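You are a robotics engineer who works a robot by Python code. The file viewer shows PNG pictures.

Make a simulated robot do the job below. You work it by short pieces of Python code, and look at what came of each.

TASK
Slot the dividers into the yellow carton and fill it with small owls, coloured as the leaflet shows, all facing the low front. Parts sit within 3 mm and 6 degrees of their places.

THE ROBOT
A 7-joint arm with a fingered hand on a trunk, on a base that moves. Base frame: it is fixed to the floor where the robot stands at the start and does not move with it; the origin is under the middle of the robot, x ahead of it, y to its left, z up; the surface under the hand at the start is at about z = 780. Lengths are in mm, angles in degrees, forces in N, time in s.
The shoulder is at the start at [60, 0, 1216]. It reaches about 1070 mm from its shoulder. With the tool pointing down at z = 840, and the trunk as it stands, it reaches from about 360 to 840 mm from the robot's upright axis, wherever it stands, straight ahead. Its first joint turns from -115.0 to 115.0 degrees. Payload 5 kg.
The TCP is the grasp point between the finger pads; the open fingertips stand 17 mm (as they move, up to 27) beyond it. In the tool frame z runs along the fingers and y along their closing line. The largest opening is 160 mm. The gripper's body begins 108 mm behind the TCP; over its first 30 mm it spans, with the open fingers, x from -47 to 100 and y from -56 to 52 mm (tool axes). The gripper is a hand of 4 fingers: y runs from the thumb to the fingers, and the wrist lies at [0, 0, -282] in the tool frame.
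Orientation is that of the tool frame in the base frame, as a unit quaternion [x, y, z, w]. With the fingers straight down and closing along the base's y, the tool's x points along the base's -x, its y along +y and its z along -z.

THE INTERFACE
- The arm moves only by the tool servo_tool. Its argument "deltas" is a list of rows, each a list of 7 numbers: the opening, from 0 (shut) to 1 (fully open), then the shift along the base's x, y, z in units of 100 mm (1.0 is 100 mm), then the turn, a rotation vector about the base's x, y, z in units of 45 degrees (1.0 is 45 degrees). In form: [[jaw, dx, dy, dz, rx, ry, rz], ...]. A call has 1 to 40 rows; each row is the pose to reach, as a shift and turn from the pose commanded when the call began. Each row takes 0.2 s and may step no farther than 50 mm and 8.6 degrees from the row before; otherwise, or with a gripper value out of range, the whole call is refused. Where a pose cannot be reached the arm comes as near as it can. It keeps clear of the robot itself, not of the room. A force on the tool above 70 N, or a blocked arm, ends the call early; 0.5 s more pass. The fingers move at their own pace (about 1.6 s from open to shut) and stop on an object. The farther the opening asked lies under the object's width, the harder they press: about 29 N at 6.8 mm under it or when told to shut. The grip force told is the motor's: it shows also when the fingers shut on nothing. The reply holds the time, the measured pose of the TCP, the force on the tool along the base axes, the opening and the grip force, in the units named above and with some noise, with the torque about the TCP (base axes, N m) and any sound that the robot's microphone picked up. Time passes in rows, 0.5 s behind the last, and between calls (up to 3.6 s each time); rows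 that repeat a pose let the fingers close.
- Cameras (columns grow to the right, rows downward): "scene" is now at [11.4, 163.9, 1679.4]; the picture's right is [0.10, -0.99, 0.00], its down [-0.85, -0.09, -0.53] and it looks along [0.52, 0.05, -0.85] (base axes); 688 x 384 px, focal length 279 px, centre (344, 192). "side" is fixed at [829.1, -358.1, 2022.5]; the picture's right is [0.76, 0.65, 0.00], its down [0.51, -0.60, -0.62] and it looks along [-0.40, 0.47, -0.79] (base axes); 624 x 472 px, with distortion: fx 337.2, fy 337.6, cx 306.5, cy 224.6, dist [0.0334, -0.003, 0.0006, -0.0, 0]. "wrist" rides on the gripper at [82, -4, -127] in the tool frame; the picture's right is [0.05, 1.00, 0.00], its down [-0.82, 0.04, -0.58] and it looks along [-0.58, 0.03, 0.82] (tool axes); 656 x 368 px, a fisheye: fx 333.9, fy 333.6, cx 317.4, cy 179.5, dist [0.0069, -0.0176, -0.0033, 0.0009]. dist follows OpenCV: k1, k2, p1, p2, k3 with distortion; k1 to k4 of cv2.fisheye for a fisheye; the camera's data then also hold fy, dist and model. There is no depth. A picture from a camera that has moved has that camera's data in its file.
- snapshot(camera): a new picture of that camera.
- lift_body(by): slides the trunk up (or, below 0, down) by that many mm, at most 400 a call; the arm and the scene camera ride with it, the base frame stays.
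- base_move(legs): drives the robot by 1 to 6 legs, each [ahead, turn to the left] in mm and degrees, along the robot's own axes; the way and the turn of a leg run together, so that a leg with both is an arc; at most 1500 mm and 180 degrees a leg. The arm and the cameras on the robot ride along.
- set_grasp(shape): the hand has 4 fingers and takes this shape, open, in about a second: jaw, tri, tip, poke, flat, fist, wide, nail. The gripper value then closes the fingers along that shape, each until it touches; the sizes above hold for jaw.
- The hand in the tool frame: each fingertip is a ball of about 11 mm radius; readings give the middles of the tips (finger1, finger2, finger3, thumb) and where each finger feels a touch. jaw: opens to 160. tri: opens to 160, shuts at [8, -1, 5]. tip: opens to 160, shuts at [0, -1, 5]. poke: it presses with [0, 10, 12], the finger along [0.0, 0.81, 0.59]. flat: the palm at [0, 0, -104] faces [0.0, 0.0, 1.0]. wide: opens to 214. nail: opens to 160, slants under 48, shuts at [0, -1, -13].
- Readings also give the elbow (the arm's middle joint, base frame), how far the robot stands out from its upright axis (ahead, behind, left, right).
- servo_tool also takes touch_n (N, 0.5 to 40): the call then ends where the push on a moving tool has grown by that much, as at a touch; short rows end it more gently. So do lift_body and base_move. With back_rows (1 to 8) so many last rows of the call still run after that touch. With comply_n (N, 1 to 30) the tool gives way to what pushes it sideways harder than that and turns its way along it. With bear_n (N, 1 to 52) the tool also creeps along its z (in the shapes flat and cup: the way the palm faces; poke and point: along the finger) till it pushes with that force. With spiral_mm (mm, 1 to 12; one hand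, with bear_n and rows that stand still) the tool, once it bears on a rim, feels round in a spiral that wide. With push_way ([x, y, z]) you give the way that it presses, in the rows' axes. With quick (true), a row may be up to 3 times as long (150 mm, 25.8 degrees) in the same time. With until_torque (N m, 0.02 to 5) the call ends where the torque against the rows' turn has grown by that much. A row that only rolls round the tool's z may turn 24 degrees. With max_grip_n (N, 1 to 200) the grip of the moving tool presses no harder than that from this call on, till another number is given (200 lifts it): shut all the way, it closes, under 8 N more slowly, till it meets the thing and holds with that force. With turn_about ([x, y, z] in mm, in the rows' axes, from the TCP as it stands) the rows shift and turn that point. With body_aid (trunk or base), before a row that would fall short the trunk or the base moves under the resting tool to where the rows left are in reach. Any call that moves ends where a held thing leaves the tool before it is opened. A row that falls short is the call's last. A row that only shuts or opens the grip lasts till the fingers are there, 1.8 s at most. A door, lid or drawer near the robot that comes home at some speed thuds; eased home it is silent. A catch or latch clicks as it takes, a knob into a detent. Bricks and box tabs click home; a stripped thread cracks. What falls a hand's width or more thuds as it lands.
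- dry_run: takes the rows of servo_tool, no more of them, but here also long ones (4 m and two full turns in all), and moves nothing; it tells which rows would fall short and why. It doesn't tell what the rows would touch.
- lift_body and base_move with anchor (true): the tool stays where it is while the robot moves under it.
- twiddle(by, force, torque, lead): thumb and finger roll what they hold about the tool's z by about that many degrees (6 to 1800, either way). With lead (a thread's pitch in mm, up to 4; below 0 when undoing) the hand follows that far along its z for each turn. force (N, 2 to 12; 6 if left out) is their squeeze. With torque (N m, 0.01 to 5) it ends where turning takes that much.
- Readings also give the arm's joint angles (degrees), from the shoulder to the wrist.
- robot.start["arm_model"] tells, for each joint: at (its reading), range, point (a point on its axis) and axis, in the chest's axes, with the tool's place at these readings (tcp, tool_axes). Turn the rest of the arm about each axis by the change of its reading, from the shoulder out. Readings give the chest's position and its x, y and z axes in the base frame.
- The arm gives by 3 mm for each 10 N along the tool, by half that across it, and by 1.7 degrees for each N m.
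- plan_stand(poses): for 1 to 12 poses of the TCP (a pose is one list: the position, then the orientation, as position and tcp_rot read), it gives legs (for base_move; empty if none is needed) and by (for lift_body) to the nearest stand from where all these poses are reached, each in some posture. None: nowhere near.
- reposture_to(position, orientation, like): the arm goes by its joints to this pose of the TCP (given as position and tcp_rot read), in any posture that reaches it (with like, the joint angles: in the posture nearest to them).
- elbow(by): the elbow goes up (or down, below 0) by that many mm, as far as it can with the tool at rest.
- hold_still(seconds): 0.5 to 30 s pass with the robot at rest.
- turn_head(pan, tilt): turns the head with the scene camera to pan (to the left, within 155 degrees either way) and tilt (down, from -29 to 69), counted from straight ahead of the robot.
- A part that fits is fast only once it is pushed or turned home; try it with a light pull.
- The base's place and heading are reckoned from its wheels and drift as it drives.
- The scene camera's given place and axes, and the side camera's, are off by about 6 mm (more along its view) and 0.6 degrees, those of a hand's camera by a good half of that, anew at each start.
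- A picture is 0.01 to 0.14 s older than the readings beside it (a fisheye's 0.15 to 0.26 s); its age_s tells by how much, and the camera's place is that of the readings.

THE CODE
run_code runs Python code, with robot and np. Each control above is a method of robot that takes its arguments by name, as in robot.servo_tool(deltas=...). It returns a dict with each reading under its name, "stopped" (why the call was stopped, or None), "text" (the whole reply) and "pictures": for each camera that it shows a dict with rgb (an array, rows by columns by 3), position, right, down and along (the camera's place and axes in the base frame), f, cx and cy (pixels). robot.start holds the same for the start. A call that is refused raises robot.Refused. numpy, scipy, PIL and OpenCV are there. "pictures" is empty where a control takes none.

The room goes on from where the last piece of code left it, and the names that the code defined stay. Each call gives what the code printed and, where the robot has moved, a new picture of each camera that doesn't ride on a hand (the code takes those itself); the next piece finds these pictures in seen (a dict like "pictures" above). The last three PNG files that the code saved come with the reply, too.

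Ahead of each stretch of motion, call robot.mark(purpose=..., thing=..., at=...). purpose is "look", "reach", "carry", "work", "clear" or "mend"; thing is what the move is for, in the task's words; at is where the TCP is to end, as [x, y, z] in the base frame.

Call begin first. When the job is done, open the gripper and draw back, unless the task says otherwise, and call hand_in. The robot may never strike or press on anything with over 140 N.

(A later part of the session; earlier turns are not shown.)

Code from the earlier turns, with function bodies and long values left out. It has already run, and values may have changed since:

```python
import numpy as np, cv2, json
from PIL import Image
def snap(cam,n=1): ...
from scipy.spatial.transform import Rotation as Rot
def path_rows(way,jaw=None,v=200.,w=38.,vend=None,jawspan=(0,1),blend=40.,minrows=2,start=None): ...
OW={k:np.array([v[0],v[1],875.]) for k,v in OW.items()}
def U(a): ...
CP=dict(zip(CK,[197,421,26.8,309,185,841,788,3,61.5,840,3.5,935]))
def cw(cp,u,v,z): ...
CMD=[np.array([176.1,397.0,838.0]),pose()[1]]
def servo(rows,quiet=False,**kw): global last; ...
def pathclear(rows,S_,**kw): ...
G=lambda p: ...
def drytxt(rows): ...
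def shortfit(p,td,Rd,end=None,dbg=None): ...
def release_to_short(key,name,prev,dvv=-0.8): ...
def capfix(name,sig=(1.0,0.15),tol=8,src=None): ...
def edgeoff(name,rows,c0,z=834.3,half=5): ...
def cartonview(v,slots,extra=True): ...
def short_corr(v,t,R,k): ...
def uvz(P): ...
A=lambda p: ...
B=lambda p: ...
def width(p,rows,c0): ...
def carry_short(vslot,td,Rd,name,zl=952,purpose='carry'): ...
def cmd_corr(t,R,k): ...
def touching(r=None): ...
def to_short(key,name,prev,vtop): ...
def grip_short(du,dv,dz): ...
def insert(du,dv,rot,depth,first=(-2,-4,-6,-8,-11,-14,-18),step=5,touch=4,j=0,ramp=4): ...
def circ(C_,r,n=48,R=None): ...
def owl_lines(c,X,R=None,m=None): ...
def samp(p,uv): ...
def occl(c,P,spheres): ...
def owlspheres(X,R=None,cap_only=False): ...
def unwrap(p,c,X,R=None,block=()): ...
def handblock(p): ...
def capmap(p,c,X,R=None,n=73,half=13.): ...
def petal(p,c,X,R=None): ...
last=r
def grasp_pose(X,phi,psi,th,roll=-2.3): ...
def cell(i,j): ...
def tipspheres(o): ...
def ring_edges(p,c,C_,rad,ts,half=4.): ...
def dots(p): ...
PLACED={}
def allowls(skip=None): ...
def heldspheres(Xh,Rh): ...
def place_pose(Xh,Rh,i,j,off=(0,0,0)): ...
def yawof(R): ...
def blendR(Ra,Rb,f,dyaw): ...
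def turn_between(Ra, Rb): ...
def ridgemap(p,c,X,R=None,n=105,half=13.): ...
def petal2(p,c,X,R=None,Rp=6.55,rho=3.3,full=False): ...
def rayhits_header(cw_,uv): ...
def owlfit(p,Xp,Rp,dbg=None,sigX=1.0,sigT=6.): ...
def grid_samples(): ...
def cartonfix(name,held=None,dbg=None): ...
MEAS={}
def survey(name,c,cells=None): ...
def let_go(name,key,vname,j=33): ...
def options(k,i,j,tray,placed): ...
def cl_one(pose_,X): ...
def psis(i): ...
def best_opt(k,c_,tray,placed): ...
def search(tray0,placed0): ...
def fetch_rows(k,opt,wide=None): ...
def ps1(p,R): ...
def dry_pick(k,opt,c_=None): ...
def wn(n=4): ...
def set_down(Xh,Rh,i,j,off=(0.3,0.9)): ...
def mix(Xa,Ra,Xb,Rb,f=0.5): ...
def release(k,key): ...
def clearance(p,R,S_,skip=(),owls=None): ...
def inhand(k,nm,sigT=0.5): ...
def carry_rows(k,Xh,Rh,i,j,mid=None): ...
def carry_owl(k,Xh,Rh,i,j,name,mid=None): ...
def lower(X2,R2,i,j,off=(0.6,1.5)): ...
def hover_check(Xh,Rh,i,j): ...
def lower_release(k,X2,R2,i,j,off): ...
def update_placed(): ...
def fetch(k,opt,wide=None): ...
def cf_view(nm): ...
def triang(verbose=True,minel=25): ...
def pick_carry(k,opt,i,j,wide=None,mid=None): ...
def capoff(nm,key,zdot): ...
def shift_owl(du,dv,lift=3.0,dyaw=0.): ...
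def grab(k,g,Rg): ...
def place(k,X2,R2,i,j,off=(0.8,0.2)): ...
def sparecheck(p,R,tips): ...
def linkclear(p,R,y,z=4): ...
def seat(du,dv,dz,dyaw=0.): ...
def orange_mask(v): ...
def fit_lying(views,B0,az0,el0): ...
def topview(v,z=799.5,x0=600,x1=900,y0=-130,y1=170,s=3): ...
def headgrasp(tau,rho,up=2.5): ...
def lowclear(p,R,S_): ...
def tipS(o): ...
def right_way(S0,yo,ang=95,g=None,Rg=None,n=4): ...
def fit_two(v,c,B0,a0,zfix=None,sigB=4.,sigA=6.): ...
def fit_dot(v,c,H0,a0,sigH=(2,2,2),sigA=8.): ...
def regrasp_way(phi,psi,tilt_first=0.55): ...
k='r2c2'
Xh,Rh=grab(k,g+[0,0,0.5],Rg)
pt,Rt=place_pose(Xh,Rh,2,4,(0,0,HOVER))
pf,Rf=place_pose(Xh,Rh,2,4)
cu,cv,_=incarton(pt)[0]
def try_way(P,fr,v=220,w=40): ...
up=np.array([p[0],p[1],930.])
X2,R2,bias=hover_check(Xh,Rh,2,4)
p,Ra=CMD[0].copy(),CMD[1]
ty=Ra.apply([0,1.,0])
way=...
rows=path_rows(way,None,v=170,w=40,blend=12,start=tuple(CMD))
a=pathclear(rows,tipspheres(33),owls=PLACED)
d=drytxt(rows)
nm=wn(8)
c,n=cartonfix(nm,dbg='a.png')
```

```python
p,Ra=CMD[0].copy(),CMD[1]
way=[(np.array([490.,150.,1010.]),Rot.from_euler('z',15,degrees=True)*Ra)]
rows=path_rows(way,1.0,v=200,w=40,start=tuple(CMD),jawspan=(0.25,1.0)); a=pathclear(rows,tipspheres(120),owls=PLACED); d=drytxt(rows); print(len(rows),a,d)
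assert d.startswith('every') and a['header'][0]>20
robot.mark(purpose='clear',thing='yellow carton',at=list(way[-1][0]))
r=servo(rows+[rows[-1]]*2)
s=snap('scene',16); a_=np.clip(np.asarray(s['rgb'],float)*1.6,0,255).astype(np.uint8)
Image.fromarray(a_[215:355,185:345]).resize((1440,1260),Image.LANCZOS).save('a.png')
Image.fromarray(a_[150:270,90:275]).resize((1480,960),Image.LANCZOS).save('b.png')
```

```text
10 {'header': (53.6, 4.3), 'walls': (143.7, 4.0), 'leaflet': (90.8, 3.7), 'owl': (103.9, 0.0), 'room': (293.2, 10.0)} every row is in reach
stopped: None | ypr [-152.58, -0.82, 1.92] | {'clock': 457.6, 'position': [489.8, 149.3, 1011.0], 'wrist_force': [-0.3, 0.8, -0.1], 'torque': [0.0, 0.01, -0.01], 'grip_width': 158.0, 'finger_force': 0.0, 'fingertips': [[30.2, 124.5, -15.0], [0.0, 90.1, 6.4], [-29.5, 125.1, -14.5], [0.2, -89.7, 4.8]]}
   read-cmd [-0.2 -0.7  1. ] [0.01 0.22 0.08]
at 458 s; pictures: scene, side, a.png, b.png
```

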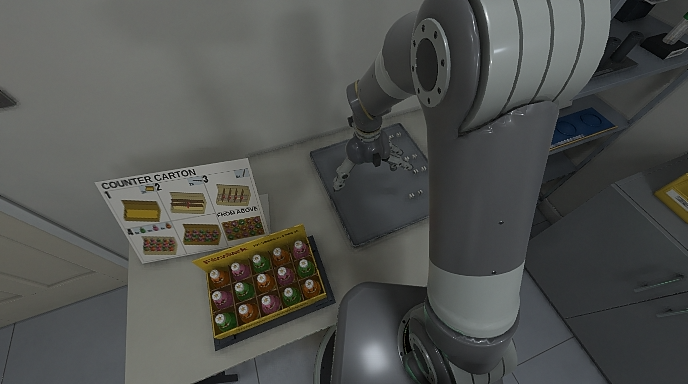

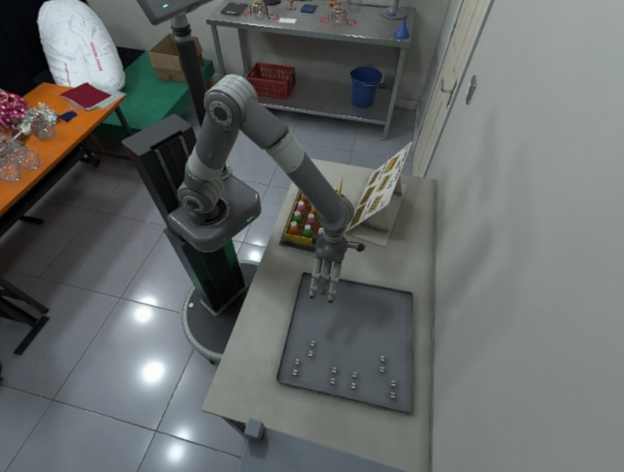

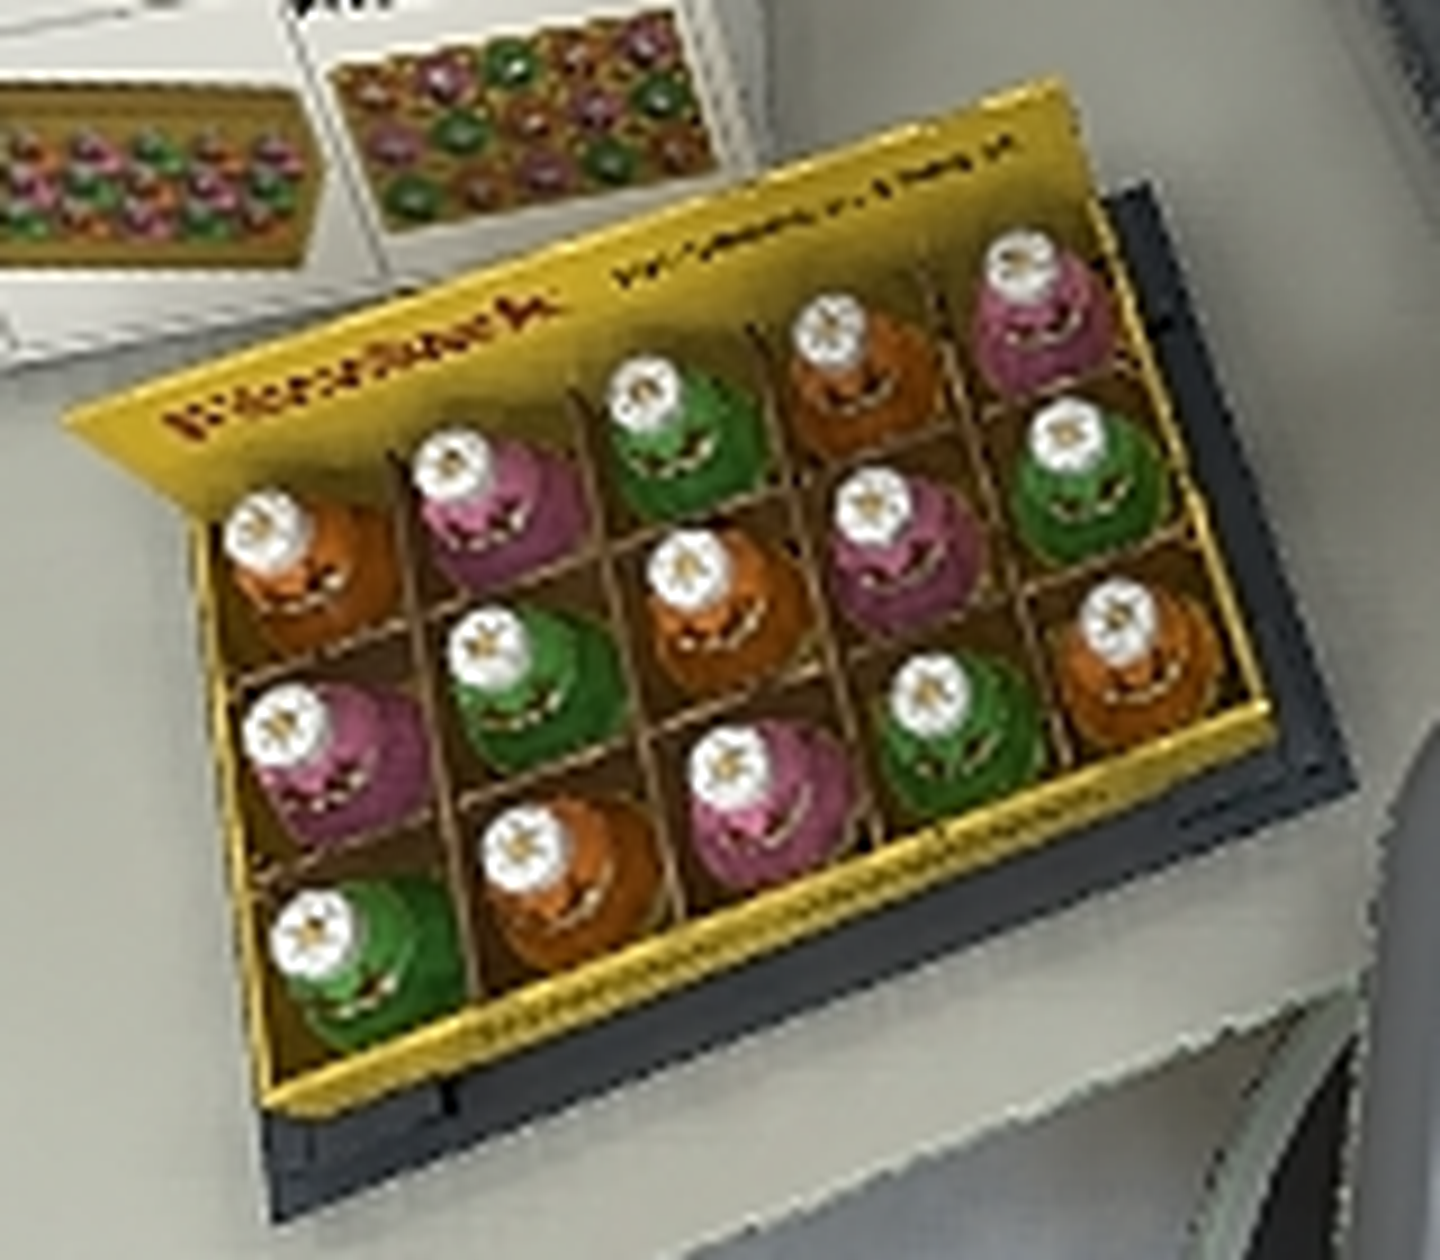

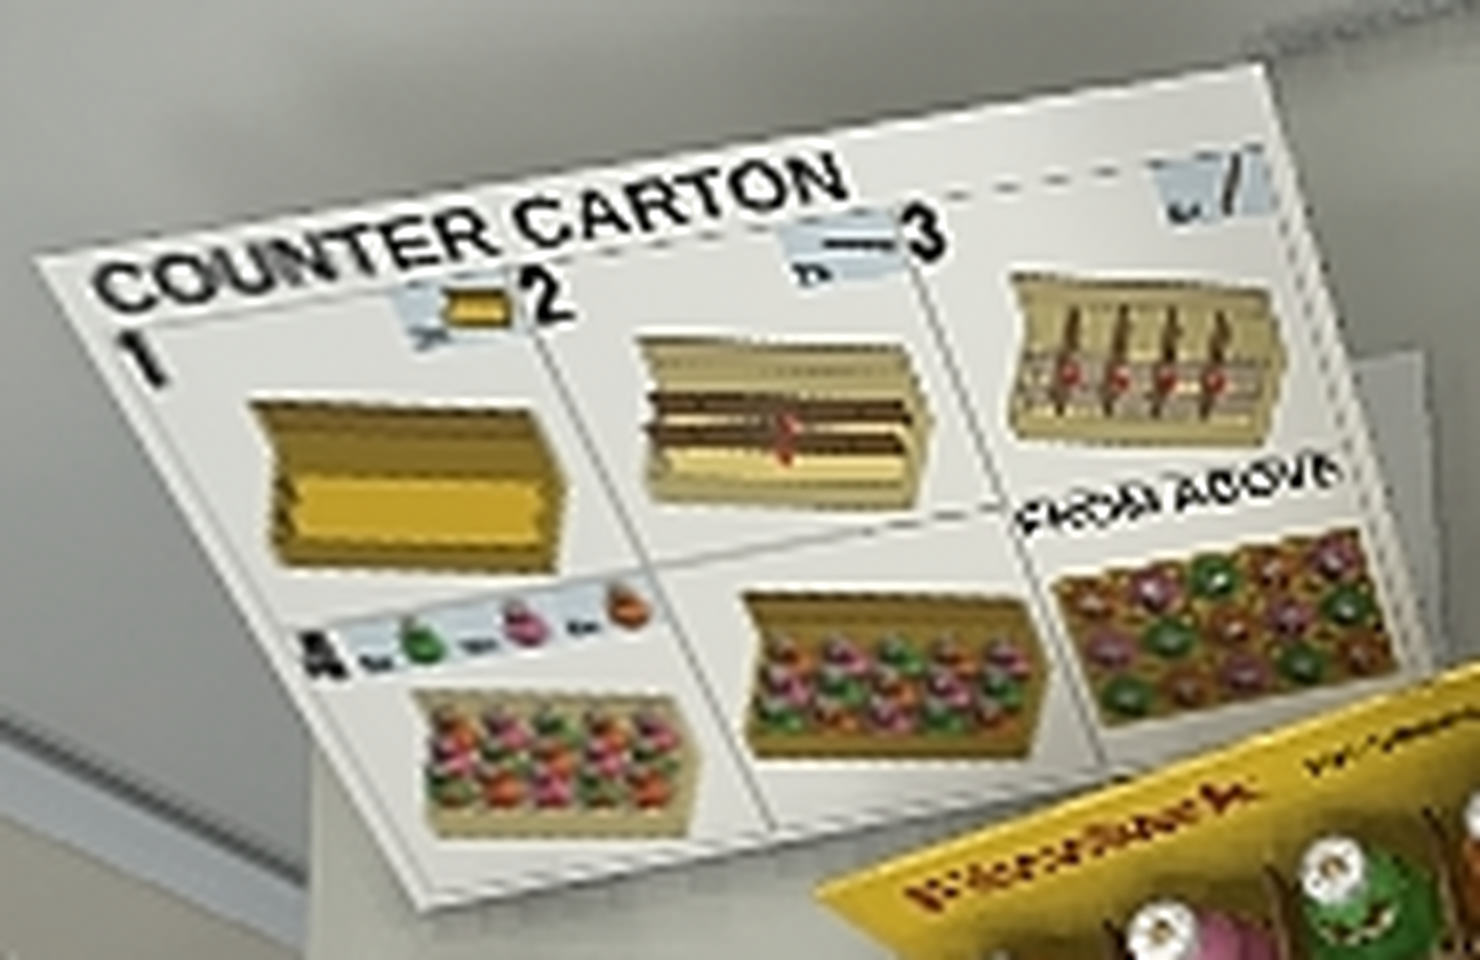

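Request:
hand_in()

```text
Handed in.
```

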